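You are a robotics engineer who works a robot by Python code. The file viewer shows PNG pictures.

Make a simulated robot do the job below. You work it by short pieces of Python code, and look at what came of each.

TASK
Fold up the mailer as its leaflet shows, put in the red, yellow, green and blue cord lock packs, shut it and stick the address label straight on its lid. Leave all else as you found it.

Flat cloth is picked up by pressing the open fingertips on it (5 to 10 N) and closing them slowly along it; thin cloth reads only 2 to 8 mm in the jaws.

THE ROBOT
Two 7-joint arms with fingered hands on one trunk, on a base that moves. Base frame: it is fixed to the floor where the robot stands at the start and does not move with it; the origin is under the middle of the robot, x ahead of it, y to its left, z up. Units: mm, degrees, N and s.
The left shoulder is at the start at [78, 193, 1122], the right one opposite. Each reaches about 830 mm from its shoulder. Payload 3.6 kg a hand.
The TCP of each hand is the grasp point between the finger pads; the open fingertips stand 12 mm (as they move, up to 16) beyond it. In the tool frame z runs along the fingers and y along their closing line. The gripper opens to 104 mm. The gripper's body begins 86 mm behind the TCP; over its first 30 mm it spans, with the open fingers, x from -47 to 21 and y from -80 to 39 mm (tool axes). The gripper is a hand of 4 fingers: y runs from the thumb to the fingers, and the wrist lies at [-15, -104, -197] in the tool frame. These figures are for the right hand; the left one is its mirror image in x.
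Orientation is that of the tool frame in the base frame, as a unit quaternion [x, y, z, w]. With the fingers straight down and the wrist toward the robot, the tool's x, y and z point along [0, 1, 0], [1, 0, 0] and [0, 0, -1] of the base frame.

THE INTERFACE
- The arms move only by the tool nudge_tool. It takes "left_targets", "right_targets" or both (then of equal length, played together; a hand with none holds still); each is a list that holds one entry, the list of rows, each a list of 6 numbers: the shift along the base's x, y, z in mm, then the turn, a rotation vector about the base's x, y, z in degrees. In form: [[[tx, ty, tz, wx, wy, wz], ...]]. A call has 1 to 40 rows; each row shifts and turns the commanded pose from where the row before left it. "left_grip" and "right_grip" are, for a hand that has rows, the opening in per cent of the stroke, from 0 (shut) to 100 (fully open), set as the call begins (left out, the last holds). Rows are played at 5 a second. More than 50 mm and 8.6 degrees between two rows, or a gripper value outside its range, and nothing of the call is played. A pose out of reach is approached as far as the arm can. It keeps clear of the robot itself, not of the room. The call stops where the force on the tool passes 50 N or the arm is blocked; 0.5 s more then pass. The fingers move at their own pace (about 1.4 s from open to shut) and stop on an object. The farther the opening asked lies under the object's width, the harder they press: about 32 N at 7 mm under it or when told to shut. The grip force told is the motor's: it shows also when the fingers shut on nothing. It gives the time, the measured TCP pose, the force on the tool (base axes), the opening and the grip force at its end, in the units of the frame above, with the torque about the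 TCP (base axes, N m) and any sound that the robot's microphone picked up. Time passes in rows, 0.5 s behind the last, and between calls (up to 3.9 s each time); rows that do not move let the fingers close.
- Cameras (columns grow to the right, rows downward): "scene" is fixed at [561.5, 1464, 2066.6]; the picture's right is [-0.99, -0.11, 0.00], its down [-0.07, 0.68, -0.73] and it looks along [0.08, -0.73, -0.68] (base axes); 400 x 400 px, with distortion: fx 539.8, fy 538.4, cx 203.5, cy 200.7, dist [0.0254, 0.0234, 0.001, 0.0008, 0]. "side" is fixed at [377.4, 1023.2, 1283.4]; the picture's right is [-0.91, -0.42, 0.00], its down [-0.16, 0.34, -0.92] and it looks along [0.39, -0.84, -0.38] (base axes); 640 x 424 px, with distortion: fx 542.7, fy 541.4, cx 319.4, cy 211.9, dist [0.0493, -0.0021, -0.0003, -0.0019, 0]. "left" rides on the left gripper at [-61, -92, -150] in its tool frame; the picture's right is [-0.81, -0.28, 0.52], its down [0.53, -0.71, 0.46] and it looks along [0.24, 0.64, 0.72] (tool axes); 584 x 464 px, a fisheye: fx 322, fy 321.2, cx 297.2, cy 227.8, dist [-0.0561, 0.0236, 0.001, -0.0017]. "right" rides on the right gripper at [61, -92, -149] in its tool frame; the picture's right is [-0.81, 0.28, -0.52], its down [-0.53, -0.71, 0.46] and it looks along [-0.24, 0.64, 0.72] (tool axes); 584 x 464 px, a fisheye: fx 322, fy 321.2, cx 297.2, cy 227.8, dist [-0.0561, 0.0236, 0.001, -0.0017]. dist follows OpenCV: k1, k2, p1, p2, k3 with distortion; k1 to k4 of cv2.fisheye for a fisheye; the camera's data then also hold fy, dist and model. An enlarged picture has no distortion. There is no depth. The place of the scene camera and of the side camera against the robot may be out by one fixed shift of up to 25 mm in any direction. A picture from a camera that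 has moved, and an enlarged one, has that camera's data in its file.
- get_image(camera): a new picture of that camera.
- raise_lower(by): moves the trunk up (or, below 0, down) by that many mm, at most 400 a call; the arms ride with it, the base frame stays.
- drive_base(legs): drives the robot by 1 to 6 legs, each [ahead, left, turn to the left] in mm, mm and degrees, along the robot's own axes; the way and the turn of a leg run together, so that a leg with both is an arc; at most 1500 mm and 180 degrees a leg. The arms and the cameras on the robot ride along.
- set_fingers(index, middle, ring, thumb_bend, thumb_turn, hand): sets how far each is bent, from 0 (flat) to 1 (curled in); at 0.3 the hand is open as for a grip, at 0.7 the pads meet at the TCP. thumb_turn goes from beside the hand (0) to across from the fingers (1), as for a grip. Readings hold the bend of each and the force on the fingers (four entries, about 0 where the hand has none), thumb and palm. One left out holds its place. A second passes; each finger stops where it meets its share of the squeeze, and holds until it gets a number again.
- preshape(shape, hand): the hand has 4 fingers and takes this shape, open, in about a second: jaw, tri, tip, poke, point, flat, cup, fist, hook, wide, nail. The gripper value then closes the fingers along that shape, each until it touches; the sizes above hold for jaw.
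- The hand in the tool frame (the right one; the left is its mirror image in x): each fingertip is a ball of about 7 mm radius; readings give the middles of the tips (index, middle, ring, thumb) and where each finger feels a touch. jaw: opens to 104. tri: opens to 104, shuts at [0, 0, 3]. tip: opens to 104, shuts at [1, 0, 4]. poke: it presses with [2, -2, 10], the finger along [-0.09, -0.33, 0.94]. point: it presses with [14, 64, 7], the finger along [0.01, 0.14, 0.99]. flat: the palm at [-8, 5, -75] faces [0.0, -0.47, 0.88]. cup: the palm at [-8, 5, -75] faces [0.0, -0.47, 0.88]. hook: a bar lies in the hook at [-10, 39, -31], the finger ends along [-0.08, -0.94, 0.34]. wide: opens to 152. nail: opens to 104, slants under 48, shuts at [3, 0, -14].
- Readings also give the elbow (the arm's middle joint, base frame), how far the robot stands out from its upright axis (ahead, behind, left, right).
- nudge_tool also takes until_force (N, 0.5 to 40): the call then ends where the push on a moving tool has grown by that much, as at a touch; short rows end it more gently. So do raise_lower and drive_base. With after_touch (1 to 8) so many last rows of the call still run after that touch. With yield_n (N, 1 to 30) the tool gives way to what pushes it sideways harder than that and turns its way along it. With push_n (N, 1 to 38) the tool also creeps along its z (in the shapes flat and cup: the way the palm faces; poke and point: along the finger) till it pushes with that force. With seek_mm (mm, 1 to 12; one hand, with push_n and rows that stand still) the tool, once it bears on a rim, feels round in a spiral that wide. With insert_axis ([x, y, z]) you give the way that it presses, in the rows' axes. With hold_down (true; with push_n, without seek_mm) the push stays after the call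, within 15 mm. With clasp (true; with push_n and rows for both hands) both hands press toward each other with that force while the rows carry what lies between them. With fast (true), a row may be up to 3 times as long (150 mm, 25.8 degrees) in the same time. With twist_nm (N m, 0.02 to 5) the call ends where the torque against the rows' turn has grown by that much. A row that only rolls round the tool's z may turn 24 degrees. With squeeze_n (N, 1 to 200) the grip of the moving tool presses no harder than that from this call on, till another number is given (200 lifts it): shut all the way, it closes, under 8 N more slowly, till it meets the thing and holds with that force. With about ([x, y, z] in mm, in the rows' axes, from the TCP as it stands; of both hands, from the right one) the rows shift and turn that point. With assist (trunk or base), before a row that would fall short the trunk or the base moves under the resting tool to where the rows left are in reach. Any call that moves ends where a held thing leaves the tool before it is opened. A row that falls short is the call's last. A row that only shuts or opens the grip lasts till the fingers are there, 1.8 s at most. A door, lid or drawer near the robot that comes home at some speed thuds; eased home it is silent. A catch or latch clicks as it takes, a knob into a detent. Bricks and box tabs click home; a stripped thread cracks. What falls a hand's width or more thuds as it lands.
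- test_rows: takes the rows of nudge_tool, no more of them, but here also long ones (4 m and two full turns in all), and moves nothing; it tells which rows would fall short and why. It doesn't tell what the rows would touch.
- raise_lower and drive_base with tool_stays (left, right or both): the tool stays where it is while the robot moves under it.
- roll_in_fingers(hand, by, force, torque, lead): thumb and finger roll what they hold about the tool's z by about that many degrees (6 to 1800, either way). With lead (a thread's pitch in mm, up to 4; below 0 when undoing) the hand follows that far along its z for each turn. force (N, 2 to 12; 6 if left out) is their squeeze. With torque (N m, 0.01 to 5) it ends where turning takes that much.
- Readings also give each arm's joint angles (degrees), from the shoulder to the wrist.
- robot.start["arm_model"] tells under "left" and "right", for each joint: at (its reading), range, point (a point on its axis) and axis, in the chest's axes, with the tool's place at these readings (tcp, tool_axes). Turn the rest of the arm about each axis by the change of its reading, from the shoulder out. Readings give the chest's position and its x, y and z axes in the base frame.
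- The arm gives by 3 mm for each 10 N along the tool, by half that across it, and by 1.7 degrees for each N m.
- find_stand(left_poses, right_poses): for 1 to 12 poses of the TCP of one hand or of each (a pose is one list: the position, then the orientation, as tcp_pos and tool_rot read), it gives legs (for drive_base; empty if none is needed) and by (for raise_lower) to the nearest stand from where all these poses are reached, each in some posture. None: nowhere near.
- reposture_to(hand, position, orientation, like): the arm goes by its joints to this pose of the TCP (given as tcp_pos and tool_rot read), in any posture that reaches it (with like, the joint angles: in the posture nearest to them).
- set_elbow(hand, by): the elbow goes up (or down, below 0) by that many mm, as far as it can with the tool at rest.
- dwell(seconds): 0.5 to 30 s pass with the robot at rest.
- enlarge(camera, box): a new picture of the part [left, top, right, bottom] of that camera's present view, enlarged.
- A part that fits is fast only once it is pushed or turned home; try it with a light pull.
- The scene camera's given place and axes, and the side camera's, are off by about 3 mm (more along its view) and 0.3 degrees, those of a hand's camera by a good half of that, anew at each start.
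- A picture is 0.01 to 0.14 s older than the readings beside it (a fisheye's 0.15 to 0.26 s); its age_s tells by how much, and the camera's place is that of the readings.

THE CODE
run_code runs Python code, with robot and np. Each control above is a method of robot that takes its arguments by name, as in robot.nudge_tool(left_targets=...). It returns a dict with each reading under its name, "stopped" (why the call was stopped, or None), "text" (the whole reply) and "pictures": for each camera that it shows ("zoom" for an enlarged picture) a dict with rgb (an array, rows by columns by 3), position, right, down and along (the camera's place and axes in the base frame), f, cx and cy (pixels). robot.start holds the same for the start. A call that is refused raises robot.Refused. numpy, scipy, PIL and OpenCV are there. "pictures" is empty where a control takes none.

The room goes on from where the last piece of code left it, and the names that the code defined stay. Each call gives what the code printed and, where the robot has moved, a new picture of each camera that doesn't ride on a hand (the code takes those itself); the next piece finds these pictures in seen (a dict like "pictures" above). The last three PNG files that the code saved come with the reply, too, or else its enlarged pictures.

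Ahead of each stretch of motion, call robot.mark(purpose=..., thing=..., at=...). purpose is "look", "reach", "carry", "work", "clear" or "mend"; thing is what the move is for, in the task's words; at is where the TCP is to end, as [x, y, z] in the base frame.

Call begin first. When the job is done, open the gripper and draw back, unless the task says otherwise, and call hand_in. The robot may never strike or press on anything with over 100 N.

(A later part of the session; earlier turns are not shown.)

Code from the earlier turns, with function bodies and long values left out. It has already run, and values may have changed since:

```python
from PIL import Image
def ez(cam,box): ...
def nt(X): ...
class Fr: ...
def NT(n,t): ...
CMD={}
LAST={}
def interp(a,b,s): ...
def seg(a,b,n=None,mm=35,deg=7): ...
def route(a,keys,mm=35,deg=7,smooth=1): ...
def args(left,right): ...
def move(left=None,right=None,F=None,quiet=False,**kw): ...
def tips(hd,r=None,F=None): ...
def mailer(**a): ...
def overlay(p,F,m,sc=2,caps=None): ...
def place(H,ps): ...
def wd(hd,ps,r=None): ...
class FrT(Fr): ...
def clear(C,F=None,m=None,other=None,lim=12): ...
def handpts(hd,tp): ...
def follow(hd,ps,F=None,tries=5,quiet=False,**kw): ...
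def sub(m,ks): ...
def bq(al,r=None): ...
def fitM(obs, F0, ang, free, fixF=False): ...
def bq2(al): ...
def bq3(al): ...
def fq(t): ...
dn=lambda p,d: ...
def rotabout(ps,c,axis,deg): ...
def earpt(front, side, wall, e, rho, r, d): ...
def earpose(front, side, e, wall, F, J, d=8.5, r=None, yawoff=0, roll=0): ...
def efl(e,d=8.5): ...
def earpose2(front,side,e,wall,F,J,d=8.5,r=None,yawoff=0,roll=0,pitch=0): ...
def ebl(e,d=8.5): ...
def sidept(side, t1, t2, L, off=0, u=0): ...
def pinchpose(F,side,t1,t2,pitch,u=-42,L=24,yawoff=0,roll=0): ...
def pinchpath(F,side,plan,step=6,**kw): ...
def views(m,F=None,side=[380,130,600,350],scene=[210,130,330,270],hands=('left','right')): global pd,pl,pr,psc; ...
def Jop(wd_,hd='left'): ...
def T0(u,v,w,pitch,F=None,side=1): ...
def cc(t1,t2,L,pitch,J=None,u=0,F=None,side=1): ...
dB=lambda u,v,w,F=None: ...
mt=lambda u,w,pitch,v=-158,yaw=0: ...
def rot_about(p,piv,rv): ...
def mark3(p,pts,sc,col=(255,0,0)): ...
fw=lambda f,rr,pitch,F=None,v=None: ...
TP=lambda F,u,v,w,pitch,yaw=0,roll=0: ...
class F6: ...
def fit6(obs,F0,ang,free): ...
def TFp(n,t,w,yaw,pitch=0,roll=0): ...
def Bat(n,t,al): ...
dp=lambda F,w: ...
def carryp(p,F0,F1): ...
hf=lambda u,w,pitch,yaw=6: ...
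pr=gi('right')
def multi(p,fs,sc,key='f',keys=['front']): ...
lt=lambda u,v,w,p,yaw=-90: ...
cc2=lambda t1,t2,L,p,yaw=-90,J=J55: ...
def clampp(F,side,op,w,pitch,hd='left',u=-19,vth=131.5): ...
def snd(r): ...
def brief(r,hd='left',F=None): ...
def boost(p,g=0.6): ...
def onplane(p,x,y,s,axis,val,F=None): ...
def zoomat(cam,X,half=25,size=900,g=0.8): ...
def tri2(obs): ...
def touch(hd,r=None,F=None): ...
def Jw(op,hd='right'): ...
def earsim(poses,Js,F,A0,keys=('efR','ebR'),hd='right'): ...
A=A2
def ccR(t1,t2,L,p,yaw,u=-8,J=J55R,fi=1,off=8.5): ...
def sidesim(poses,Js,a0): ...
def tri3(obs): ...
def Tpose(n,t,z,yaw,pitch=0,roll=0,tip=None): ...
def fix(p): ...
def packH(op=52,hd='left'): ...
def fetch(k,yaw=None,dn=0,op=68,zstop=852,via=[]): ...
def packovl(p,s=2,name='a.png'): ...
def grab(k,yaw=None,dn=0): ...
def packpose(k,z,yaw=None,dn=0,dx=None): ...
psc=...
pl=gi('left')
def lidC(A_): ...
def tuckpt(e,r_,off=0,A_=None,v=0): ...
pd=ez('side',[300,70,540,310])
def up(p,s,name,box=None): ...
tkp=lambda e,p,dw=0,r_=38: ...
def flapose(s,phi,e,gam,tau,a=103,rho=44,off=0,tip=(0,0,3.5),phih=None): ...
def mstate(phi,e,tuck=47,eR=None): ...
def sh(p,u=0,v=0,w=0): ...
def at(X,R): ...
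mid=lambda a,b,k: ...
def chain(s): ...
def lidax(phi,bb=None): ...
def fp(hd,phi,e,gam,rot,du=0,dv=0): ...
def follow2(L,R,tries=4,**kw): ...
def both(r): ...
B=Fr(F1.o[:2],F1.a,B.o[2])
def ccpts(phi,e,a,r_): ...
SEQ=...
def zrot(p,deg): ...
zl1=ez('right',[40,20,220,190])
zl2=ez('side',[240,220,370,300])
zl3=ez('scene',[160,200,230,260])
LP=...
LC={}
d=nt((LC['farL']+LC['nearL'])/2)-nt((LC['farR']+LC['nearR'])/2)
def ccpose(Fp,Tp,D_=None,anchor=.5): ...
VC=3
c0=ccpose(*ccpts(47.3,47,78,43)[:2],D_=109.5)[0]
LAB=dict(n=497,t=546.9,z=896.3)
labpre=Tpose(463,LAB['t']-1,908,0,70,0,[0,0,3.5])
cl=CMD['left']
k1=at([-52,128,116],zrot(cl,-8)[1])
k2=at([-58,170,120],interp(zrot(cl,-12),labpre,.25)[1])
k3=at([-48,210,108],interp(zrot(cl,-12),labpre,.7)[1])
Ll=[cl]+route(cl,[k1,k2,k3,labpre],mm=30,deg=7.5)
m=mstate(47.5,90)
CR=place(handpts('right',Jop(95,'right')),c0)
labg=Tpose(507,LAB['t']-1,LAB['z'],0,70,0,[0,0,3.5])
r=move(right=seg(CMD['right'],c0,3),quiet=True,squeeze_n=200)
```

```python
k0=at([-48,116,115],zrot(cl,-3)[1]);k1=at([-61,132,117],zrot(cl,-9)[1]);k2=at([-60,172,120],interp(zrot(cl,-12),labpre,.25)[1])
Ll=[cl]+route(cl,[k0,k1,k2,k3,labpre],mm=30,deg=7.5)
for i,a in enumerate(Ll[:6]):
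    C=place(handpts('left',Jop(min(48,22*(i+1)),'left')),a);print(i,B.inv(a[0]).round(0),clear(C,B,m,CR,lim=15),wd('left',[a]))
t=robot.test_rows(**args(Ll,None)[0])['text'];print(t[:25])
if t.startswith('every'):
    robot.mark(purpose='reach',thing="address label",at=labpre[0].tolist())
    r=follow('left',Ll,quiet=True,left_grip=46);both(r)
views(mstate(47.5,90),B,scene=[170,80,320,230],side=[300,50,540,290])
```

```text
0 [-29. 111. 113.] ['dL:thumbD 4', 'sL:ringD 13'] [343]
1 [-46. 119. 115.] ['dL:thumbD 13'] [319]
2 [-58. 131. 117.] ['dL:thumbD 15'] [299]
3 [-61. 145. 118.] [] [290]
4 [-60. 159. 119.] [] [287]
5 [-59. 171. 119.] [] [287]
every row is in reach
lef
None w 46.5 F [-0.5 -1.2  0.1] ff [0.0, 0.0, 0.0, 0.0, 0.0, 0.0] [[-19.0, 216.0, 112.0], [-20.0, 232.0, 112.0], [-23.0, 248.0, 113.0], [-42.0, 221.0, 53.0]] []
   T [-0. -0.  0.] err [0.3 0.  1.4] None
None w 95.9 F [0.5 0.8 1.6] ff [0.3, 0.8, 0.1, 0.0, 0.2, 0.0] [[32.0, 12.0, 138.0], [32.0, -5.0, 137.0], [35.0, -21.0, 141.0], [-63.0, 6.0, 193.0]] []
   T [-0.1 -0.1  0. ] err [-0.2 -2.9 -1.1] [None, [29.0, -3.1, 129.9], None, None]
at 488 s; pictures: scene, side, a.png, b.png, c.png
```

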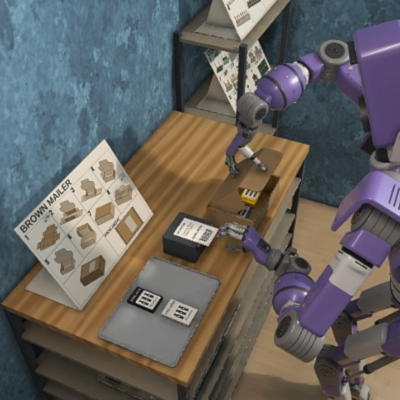

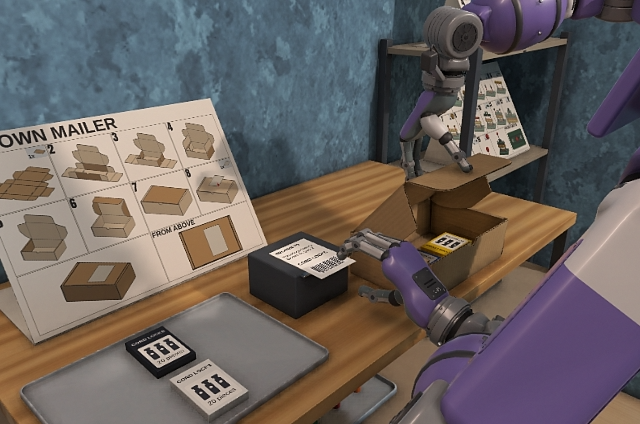

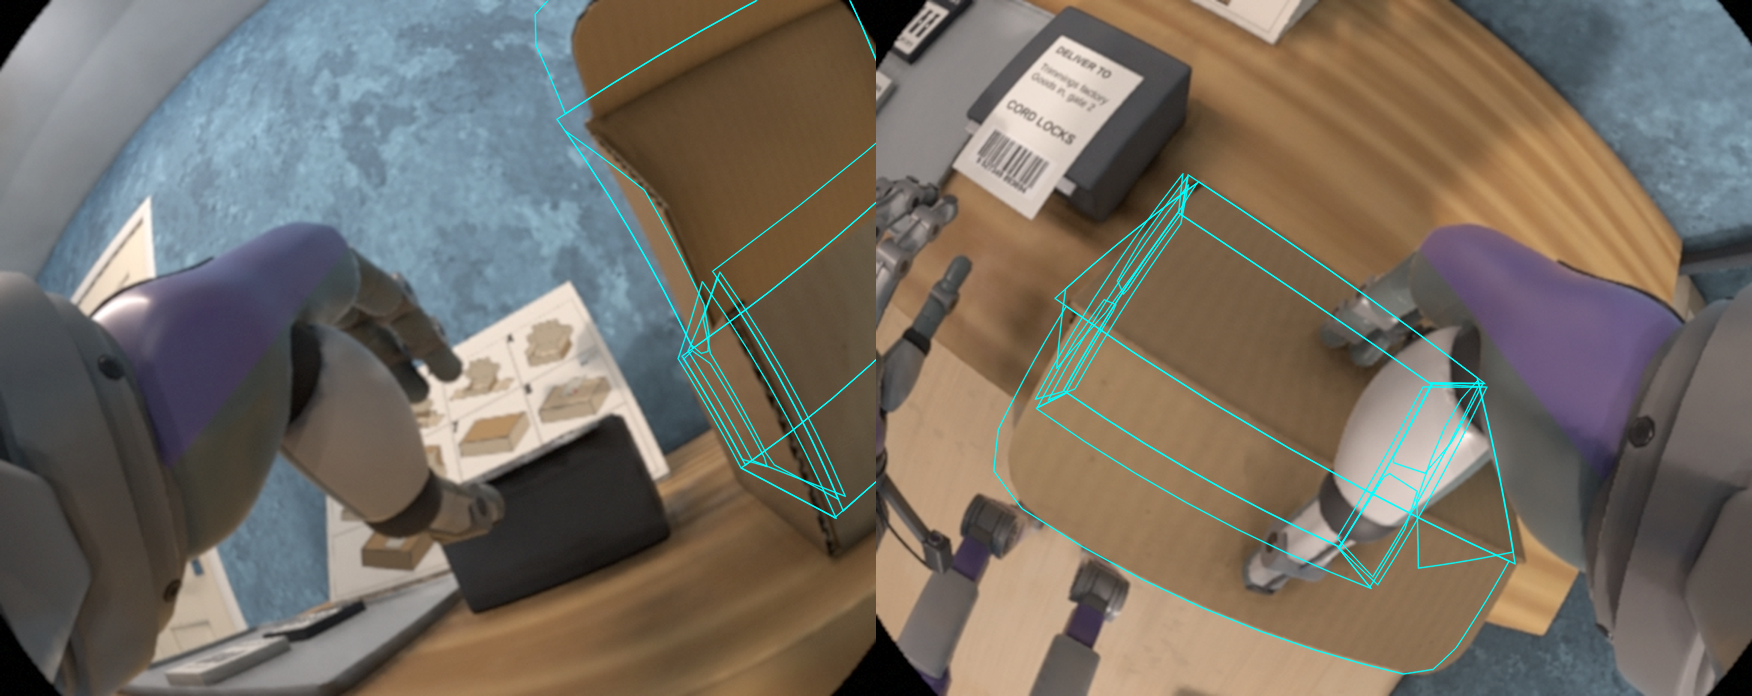

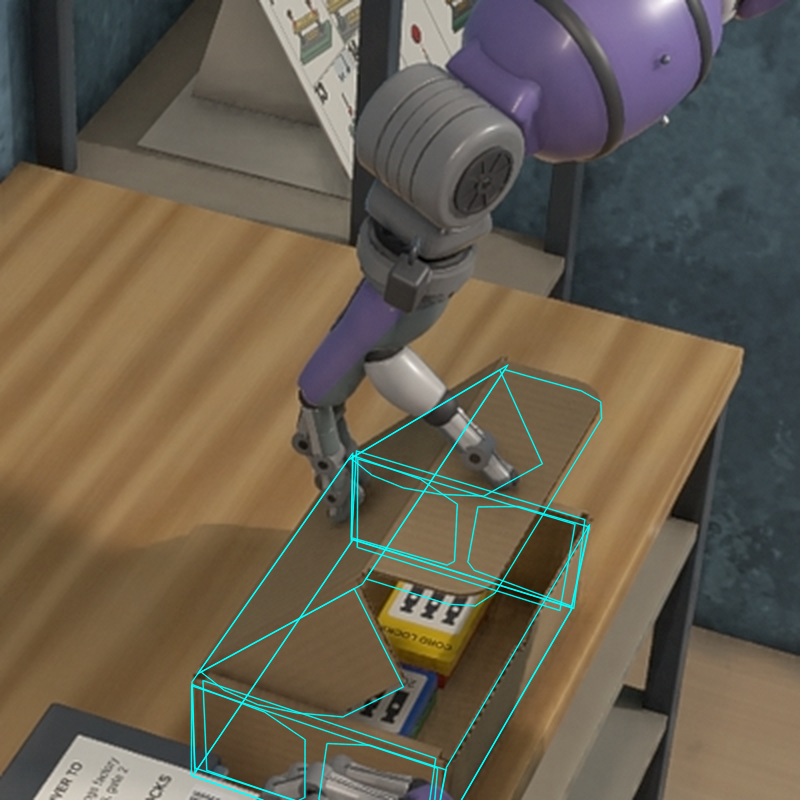

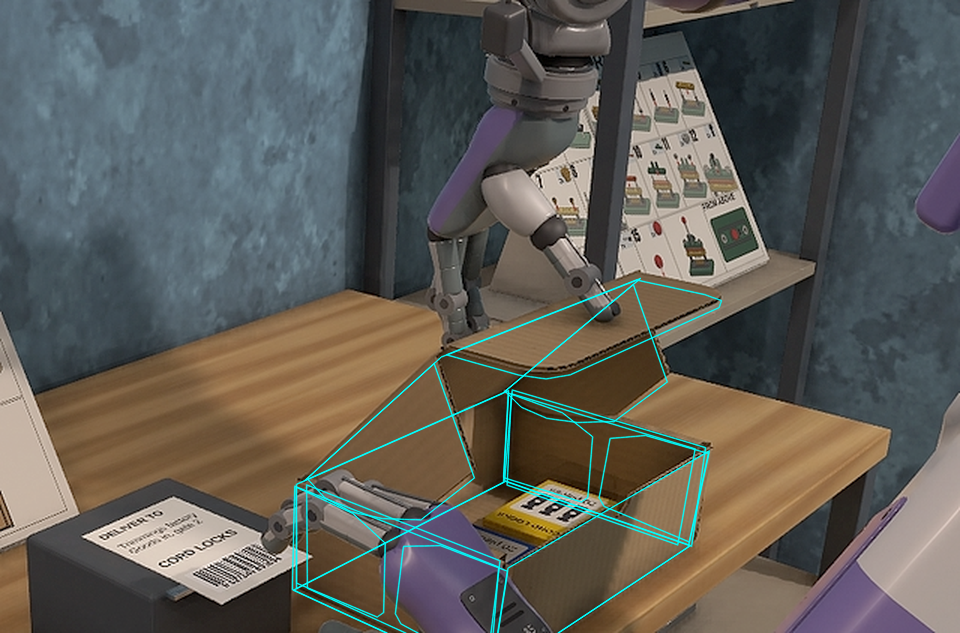

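```python
B=Fr(NT(486.3,320.8)[:2],B.a,B.o[2])
views(mstate(48,90),B,scene=[190,120,310,240],side=[330,130,510,310])
```

```text
at 488 s; pictures: a.png, b.png, c.png
```

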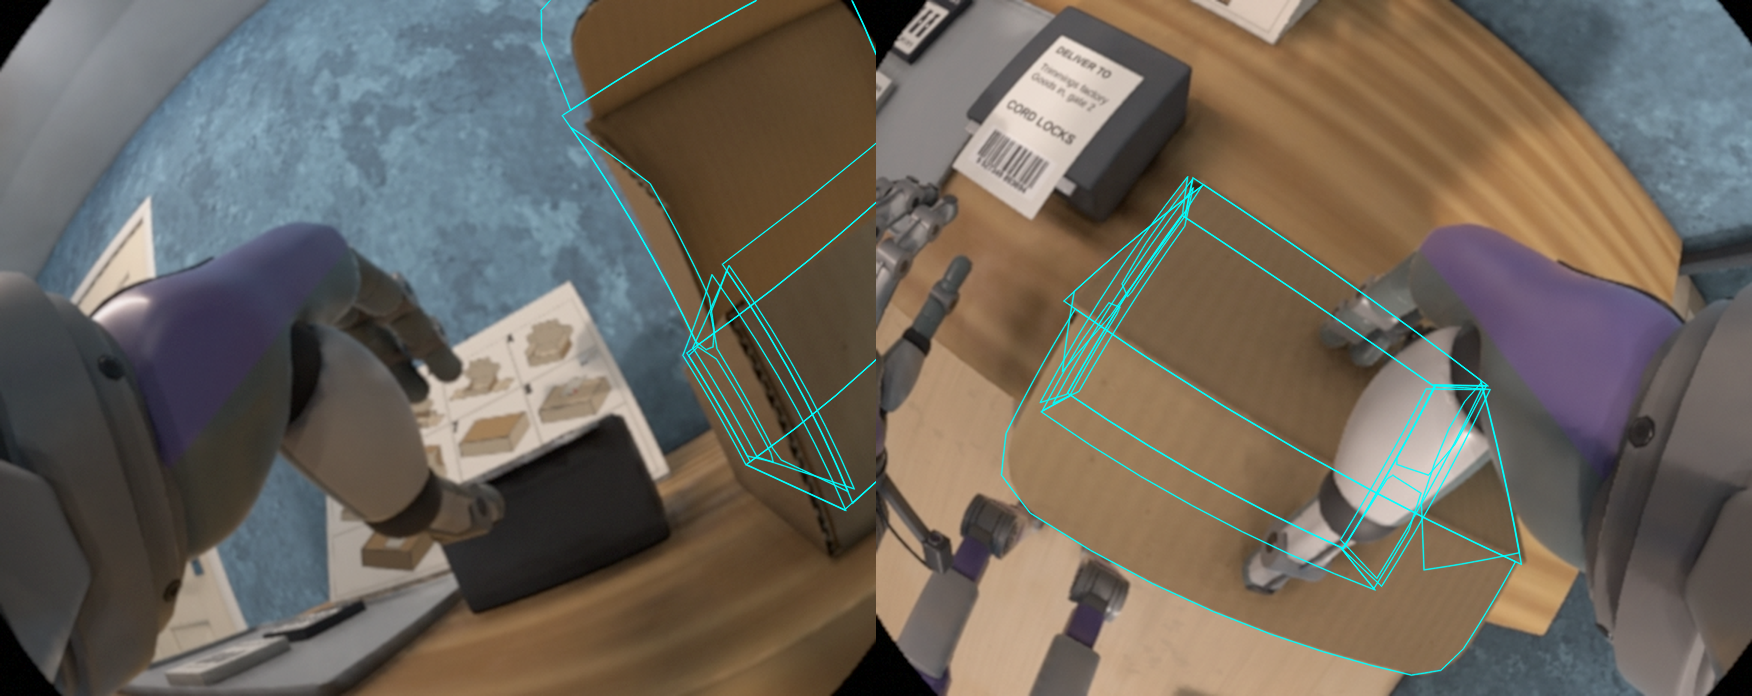

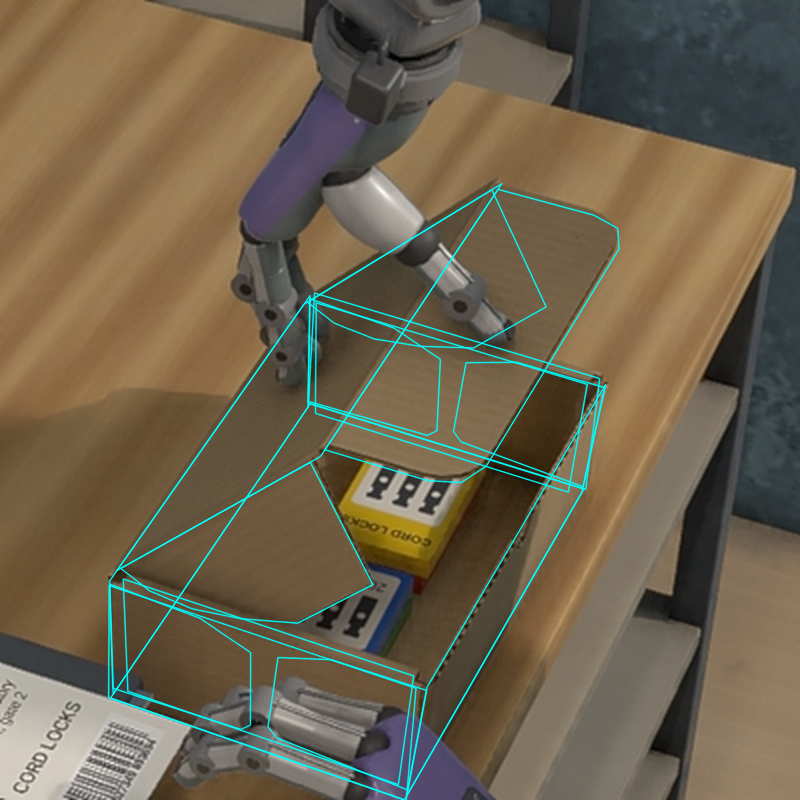

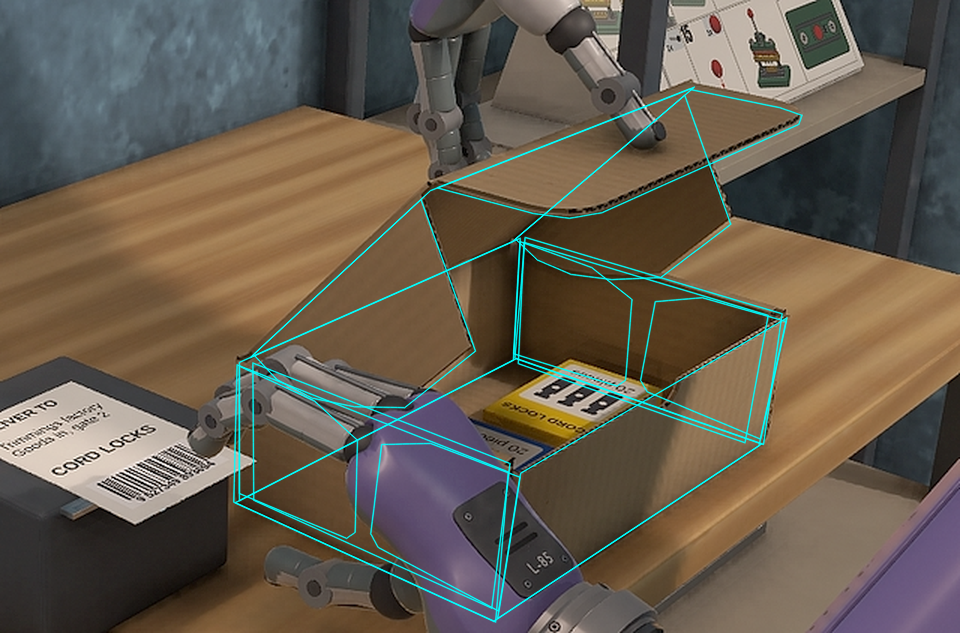

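```python
def ccrow(x,D_=None,anchor=.5):
    Fp,Tp,_=ccpts(*x);ps,g,p=ccpose(Fp,Tp,D_,anchor);return ps,g
VC=3+3.5
for x in SEQ:print(x,round(ccrow(x)[1],1))
S1=[(46.5,56,79,43),(45.5,65,80,42.5),(44.5,73,80,42),(43.5,80,80,42)]
S2=[(42.5,87,80,41.5),(41.5,93,80,41),(40,99,80,40.5),(38,104,80,40)]
robot.mark(purpose='work',thing="mailer's tuck flap",at=ccrow(S2[-1])[0][0].tolist())
for S in(S1,S2):
    g=ccrow(S[-1])[1];D_=14.5+1.52*g
    r=follow('right',[ccrow(x,D_)[0] for x in S],quiet=True,right_grip=float(g-0.7));brief(r,'right');print(g,touch('right') if 'right_touch' in r else None)
    if r['stopped']:break
views(mstate(38,90,103),B,scene=[190,120,310,240],side=[330,130,510,310])
```

```text
(47.5, 47, 78, 44) 64.6
(46, 58, 78, 43.5) 62.3
(45, 69, 78.5, 43) 59.1
(43.5, 80, 79, 42) 55.2
(42, 90, 79, 41.5) 51.7
(40, 98, 79.5, 41) 48.4
(37, 103, 80, 40) 45.9
(32, 104, 80, 40) 45.5
(27, 103, 80, 40) 45.9
(22.5, 102, 80, 40) 46.3
None w 86.8 F [-1.5 -0.1  4.7] ff [0.8, 0.5, 0.0, 0.1, 3.3, 0.0] [[27.0, 14.0, 135.0], [27.0, -2.0, 137.0], [26.0, -18.0, 140.0], [-65.0, 8.0, 160.0]] []
54.61523170185535 [[23.8, 14.9, 131.4], [24.5, -1.9, 130.6], None, [-63.6, 7.1, 155.1]]
None w 74.9 F [-1.1  0.1  3.4] ff [0.9, 1.5, 0.1, 0.1, 3.7, 0.0] [[24.0, 16.0, 130.0], [24.0, -1.0, 131.0], [21.0, -17.0, 135.0], [-65.0, 9.0, 136.0]] []
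45.51576972124656 [[20.7, 15.7, 126.2], [22.6, -1.9, 123.9], None, [-62.0, 9.1, 131.3]]
at 490 s; pictures: scene, side, a.png, b.png, c.png
```

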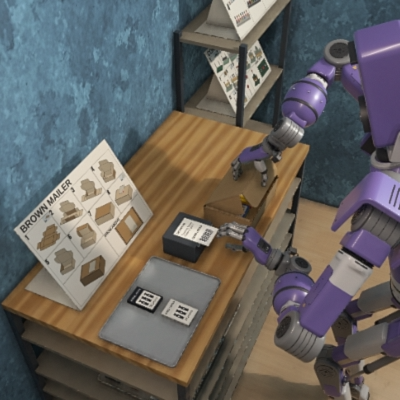

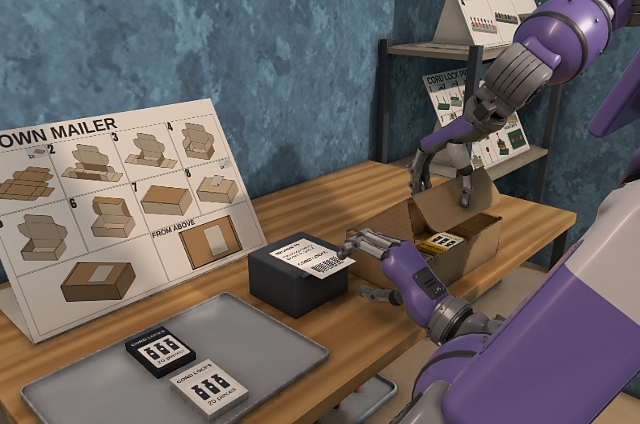

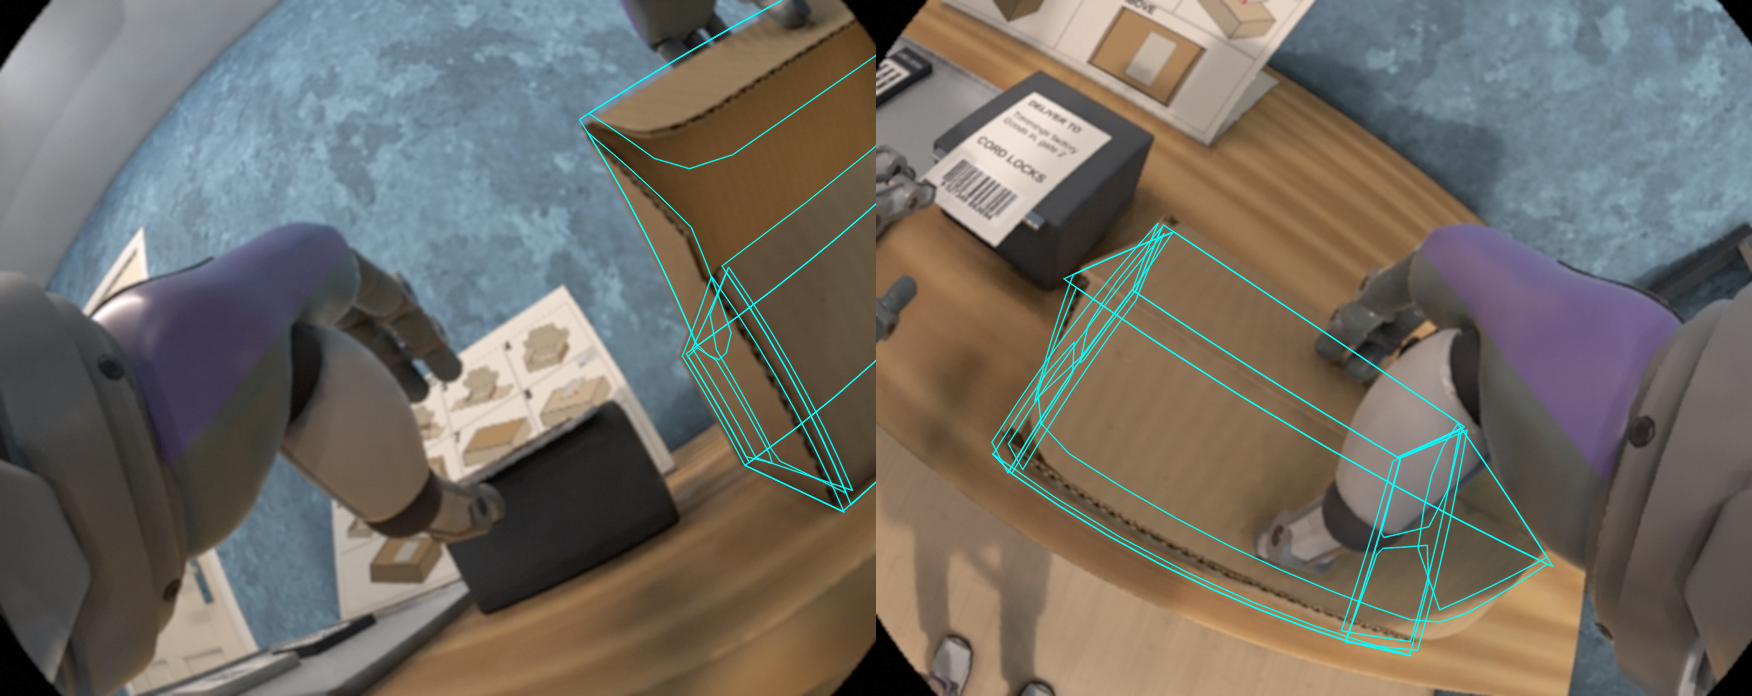

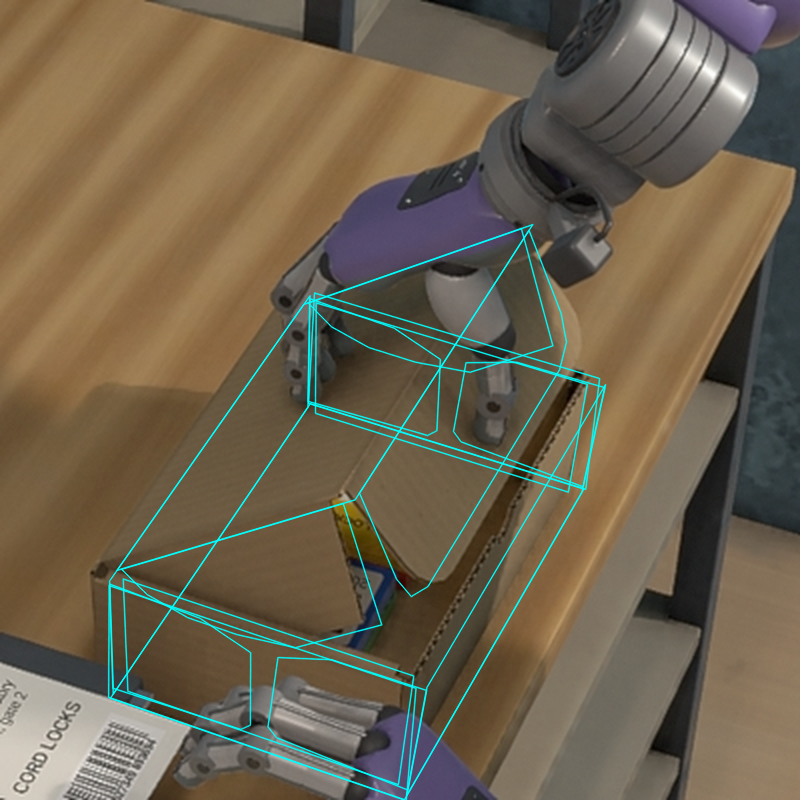

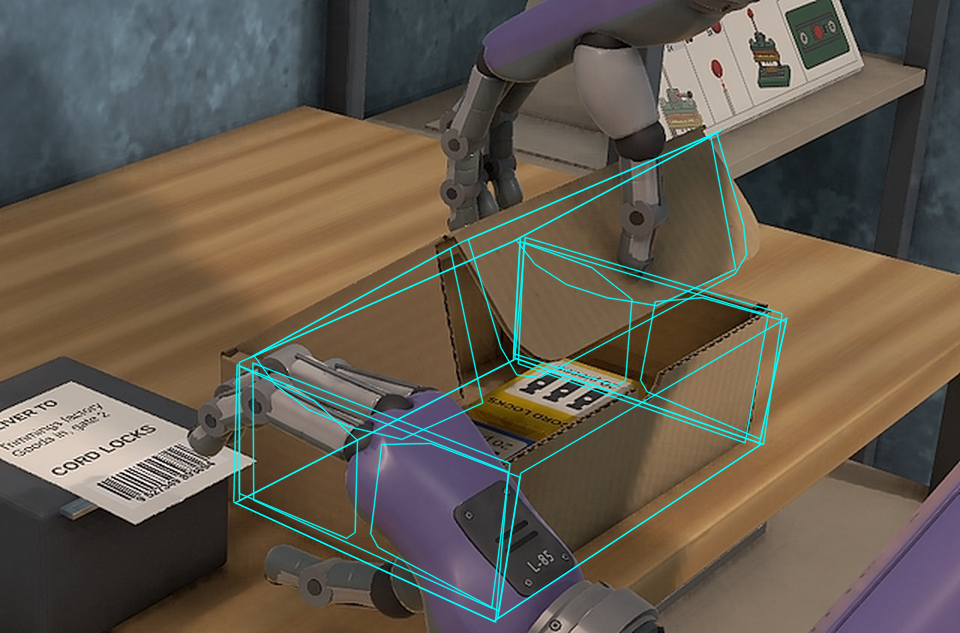

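```python
up(psc,3,'a.png');up(pd,2,'b.png')
im=Image.new('RGB',(1752,696));im.paste(Image.fromarray(pl['rgb']).resize((876,696),Image.BICUBIC),(0,0));im.paste(Image.fromarray(pr['rgb']).resize((876,696),Image.BICUBIC),(876,0));im.save('c.png')
```

```text
at 490 s; pictures: a.png, b.png, c.png
```

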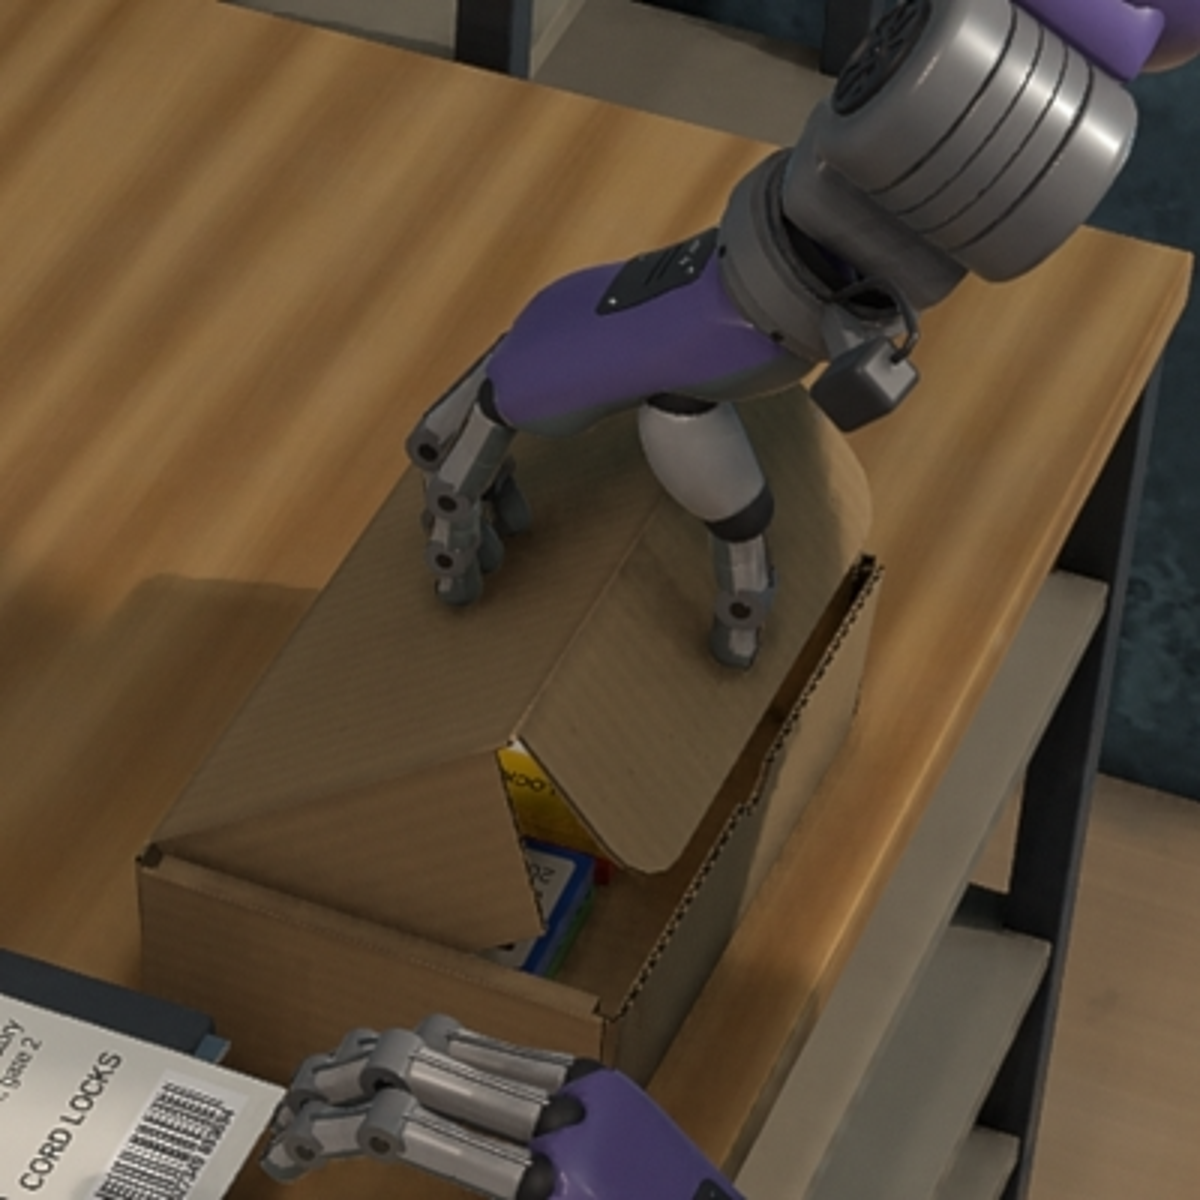

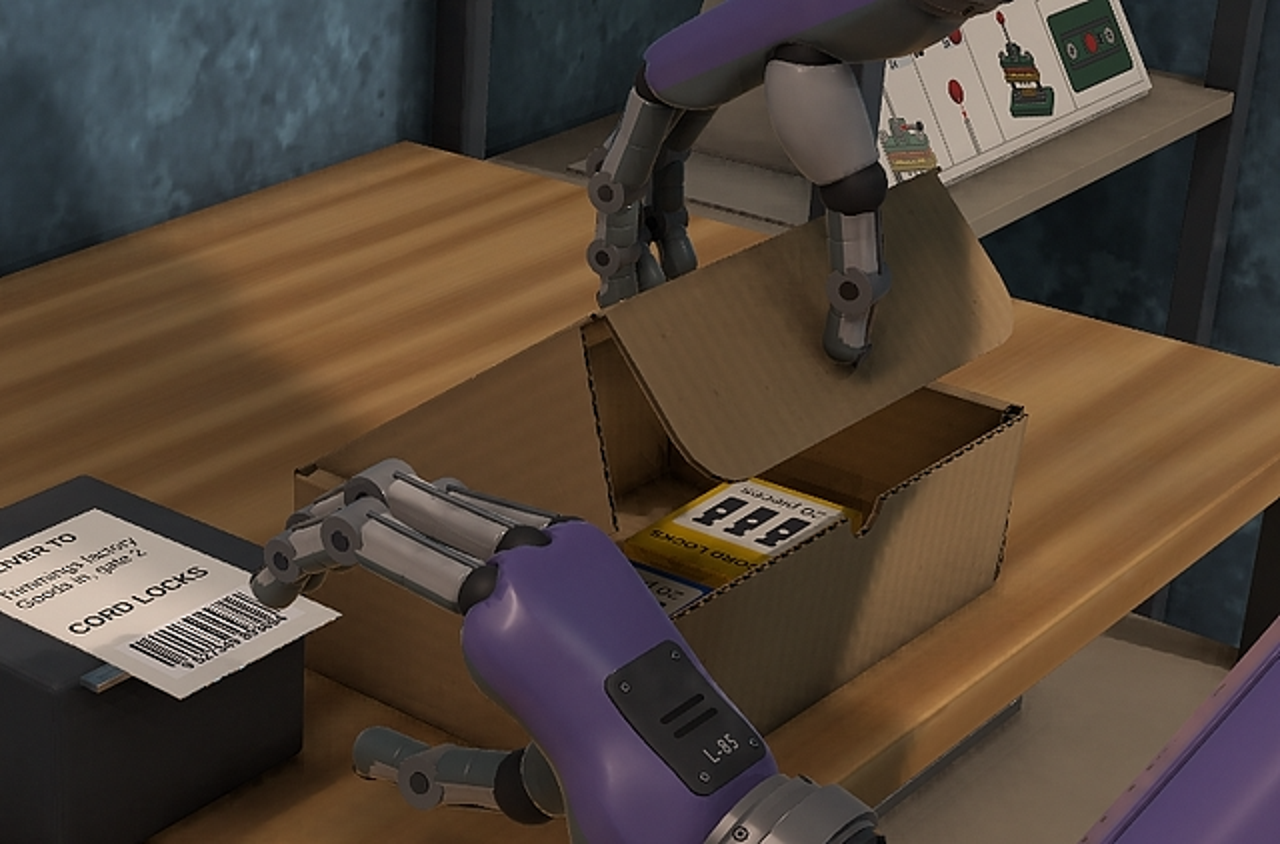

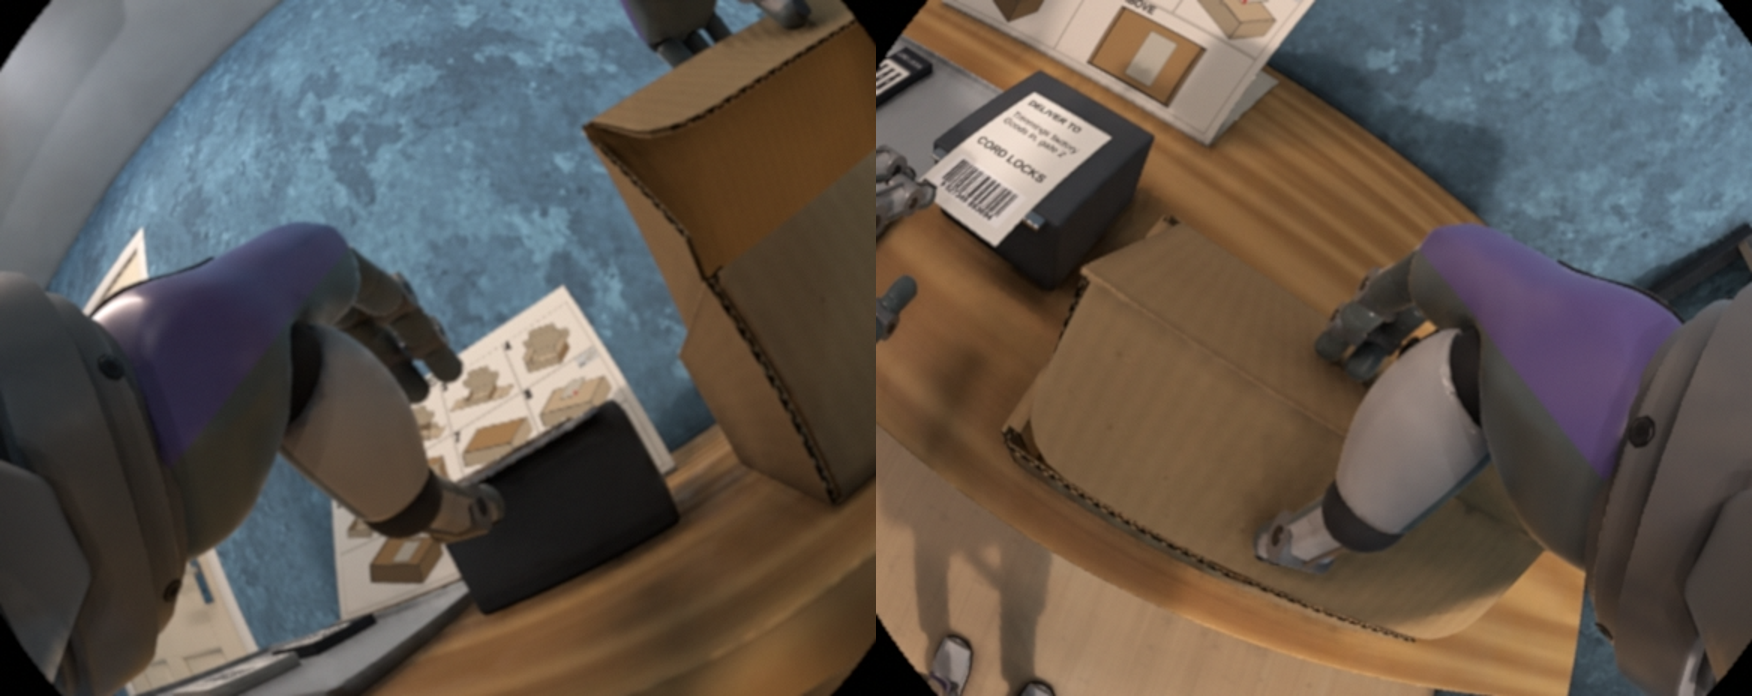

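```python
pts={'Ltop':((psc,510,743,3),(pd,593,318,2),(pl,585,125,1.5),(pr,205,270,1.5)),'hL':((psc,152,847,3),(pd,310,467,2),(pr,302,222,1.5)),
'FL':((psc,617,1020,3),(pl,710,281,1.5),(pr,128,431,1.5)),'FR':((psc,880,567,3),(pd,1027,416,2)),'tipL':((psc,648,873,3),(pd,720,480,2),(pl,655,134,1.5)),'flapL':((psc,543,932,3),(pd,617,530,2),(pl,688,238,1.5))}
for nm,o_ in pts.items():print(nm,tri2(o_).round(1))
obs=[(psc,510,743,3,'lid',(303,111)),(pd,593,318,2,'lid',(303,111)),(pl,585,125,1.5,'lid',(303,111)),(pr,205,270,1.5,'lid',(303,111)),(pd,938,170,2,'lid',(303,-111)),
(psc,152,847,3,'back',(154,111)),(pd,310,467,2,'back',(154,111)),(pr,302,222,1.5,'back',(154,111)),
(psc,617,1020,3,'front',(-153,120)),(pl,710,281,1.5,'front',(-153,120)),(pr,128,431,1.5,'front',(-153,120)),(psc,880,567,3,'front',(-153,-120)),(pd,1027,416,2,'front',(-153,-120)),(pl,835,502,1.5,'base',(-79,122)),(pd,997,580,2,'base',(-79,-122)),
(psc,648,873,3,'tuck',(367,98)),(pd,720,480,2,'tuck',(367,98)),(pl,655,134,1.5,'tuck',(367,98)),(pd,1012,333,2,'tuck',(367,-98))]
F1,A1=fitM(obs,B,dict(A,lid=53,dL=90,dR=90,tuck=90),['b','f','lid','tuck'])
m1=mailer(**A1);print('phi',180-A1['b']-A1['lid'])
im=Image.new('RGB',(1752,696));im.paste(overlay(pl,F1,m1,1.5),(0,0));im.paste(overlay(pr,F1,m1,1.5),(876,0));im.save('a.png')
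overlay(pd,F1,m1,1.5).save('c.png')
print(tips('right',r,F1).round(1),r['right_fingertips'],r['right_finger_force'])
```

```text
Ltop [-30.8 109.6 164.4]
hL [ 87.2 112.7  74.8]
FL [-72.3 119.9  74.1]
FR [ -72.2 -120.4   72.9]
tipL [-75.3 103.4 120.6]
flapL [-46.1 112.1  94.5]
frame n,t [496.1 321.4] ang -1.5 {'f': 86.0, 'b': 88.6, 'dL': 90.0, 'ebL': 90.0, 'efL': 90.0, 'ebR': 90.0, 'sL': 90.0, 'iL': 180.0, 'sR': 90.0, 'efR': 90.0, 'iR': 180.0, 'lid': 53.6, 'tuck': 84.7, 'dR': 90.0} res [0.4 1.2 2.8 3.6 1.7 1.6 1.2 2.  2.1 1.4 2.7 0.6 1.2 1.9 2.2 1.9 0.6 7.4 2.7]
phi 37.85380543331983
[[ 14.   15.1 130.3]
 [ 14.4  -1.7 130.9]
 [ 10.7 -17.5 135. ]
 [-74.9   8.4 136. ]] [[6.1, 45.2, 4.8], [-10.7, 45.5, 4.1], [-26.5, 41.6, 0.1], [-0.2, -43.9, 2.5]] 4.8
at 490 s; pictures: a.png, c.png
```

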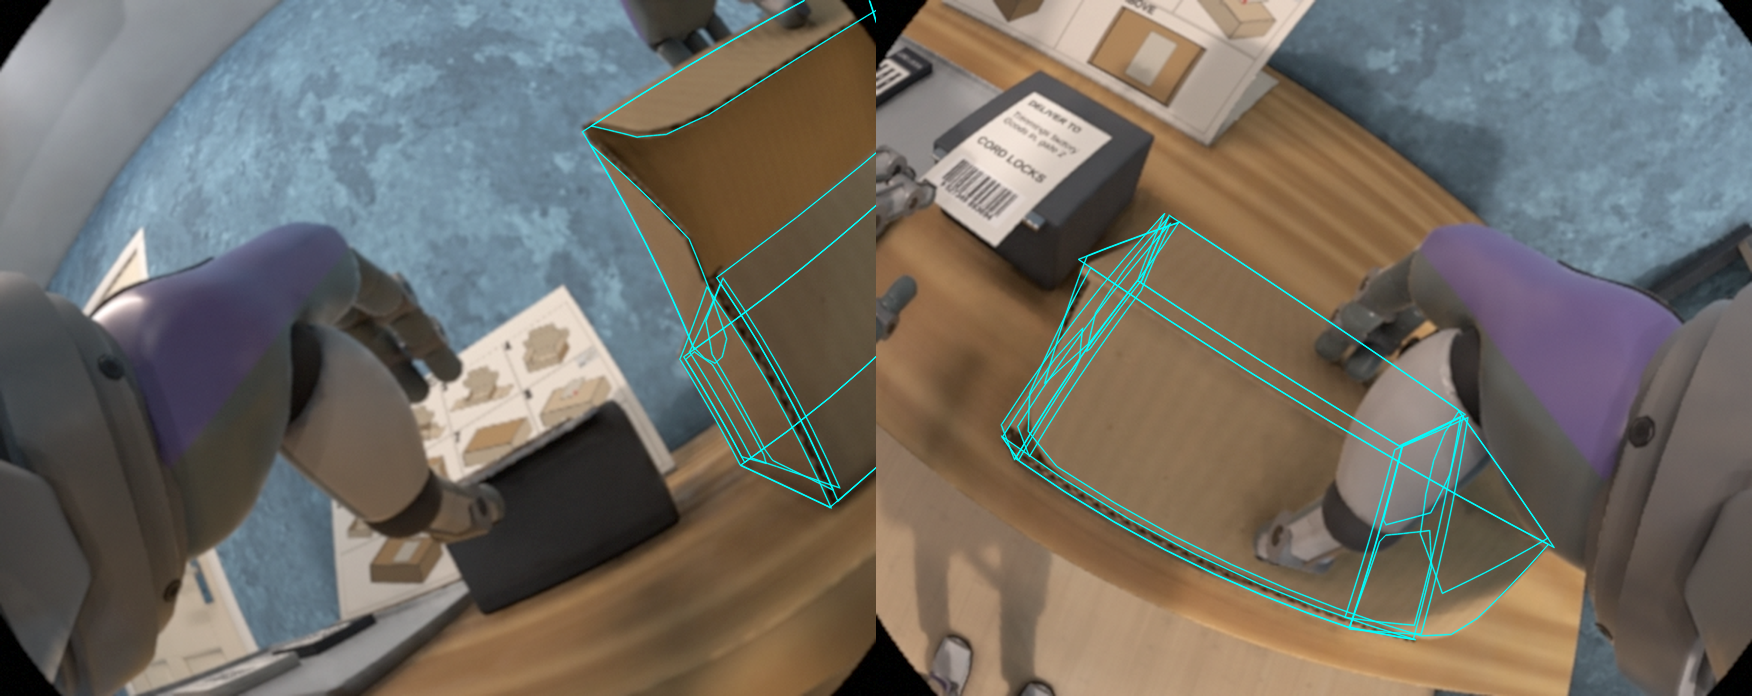

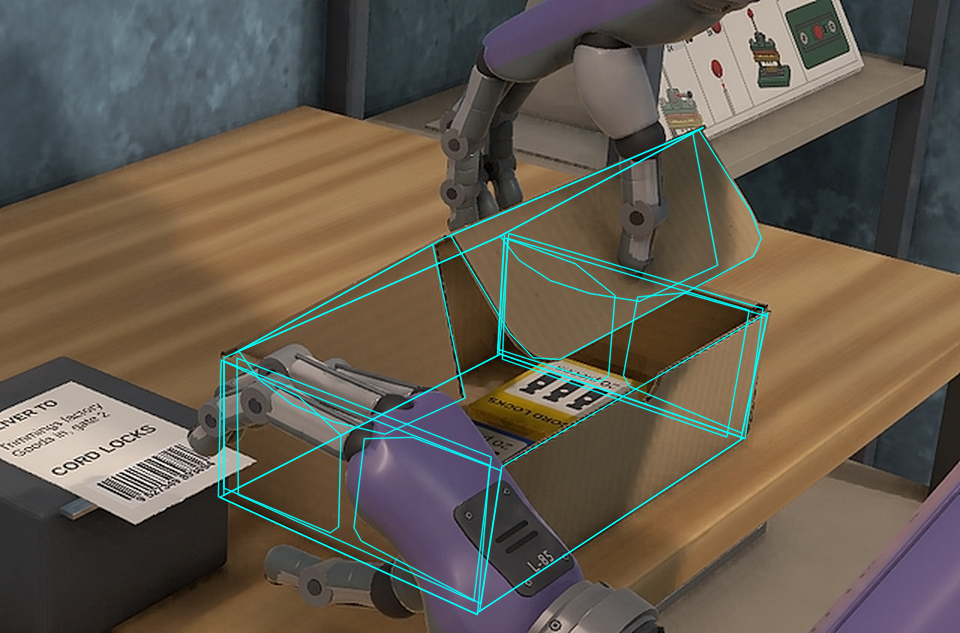

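```python
B=Fr(F1.o[:2],F1.a,B.o[2]);A.update(b=88.8)
print(r['right_bend'],r['left_bend'],r['left_gripper_width'],r['left_fingertips']);print(r['text'])
```

```text
[0.4, 0.41, 0.44, 0.43, 0.99] [0.51, 0.52, 0.52, 0.52, 1.0] 46.5 [[-5.4, 31.4, 4.1], [10.9, 31.0, 3.6], [27.0, 30.6, 0.5], [0.6, -32.3, 2.9]]
time_s: 490.3
left_tcp_pos: [606.7, 375.3, 908.3]
left_tool_rot: [0.664, 0.482, 0.339, 0.46]
left_contact_force: [-0.2, 0.1, 0.2]
left_ft_torque: [0.01, 0.01, 0.01]
left_gripper_width: 46.5
left_finger_force: 0.0
left_shape: jaw
left_bend: [0.51, 0.52, 0.52, 0.52, 1.0]
left_finger forces: [0.0, 0.1, 0.0, 0.0, 0.1, 0.0]
left_fingertips: [[-5.4, 31.4, 4.1], [10.9, 31.0, 3.6], [27.0, 30.6, 0.5], [0.6, -32.3, 2.9]]
left_joint angles: [48.1, 45.4, -82.0, 117.1, -80.9, -81.6, 106.8]
left_elbow: [405.5, 729.6, 972.1]
right_tcp_pos: [545.4, 169.1, 960.6]
right_tool_rot: [0.816, 0.578, -0.009, -0.017]
right_contact_force: [-1.0, 0.5, 3.4]
right_ft_torque: [0.02, 0.0, -0.04]
right_gripper_width: 74.9
right_finger_force: 4.8
right_shape: wide
right_bend: [0.4, 0.41, 0.44, 0.43, 0.99]
right_finger forces: [0.9, 1.5, 0.1, 0.1, 3.7, 0.0]
right_fingertips: [[6.1, 45.2, 4.8], [-10.7, 45.5, 4.1], [-26.5, 41.6, 0.1], [-0.2, -43.9, 2.5]]
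right_touch: [[5.7, 42.4, 9.0], [-11.9, 44.2, 11.2], -, [-0.1, -40.5, 7.0]]
right_joint angles: [-43.1, 140.8, 59.8, 127.4, 55.7, -68.1, 99.0]
right_elbow: [310.5, -43.7, 1272.0]
right joints allow a turn about the tool's z of: [30.0, -50.0]
trunk travel left (down, up): [-425.0, 111.0]
robot x, y, heading: [131.6, 403.4, -18.3]
stands out: [541.0, 260.0, 460.0, 443.0]
chest position: [175.8, 392.0, 1202.4]
chest axes: [[0.853, -0.284, -0.4378], [0.3158, 0.9488, -0.0001], [0.4154, -0.1382, 0.8991]]
at 490 s; pictures: none, as the robot has not moved
```

```python
r=robot.set_fingers(hand='right',thumb_bend=0.54);LAST['r']=r;brief(r,'right');print(r['right_bend'],r['right_fingertips'],touch('right'))
views(mstate(39,90,101),B,scene=[190,120,310,240],side=[330,130,510,310])
```

```text
None w 66.5 F [-1.9  0.5  4.9] ff [1.3, 2.8, 0.1, 0.0, 4.8, 0.0] [[13.0, 15.0, 131.0], [14.0, -2.0, 132.0], [10.0, -19.0, 136.0], [-67.0, 9.0, 134.0]] []
[0.41, 0.41, 0.44, 0.45, 0.99] [[5.9, 44.1, 3.8], [-11.2, 44.3, 3.3], [-27.5, 40.7, -0.4], [0.7, -36.3, 3.8]] [[10.2, 14.8, 127.0], [13.4, -2.1, 124.2], None, [-63.4, 9.6, 131.0]]
at 491 s; pictures: scene, side, a.png, b.png, c.png
```

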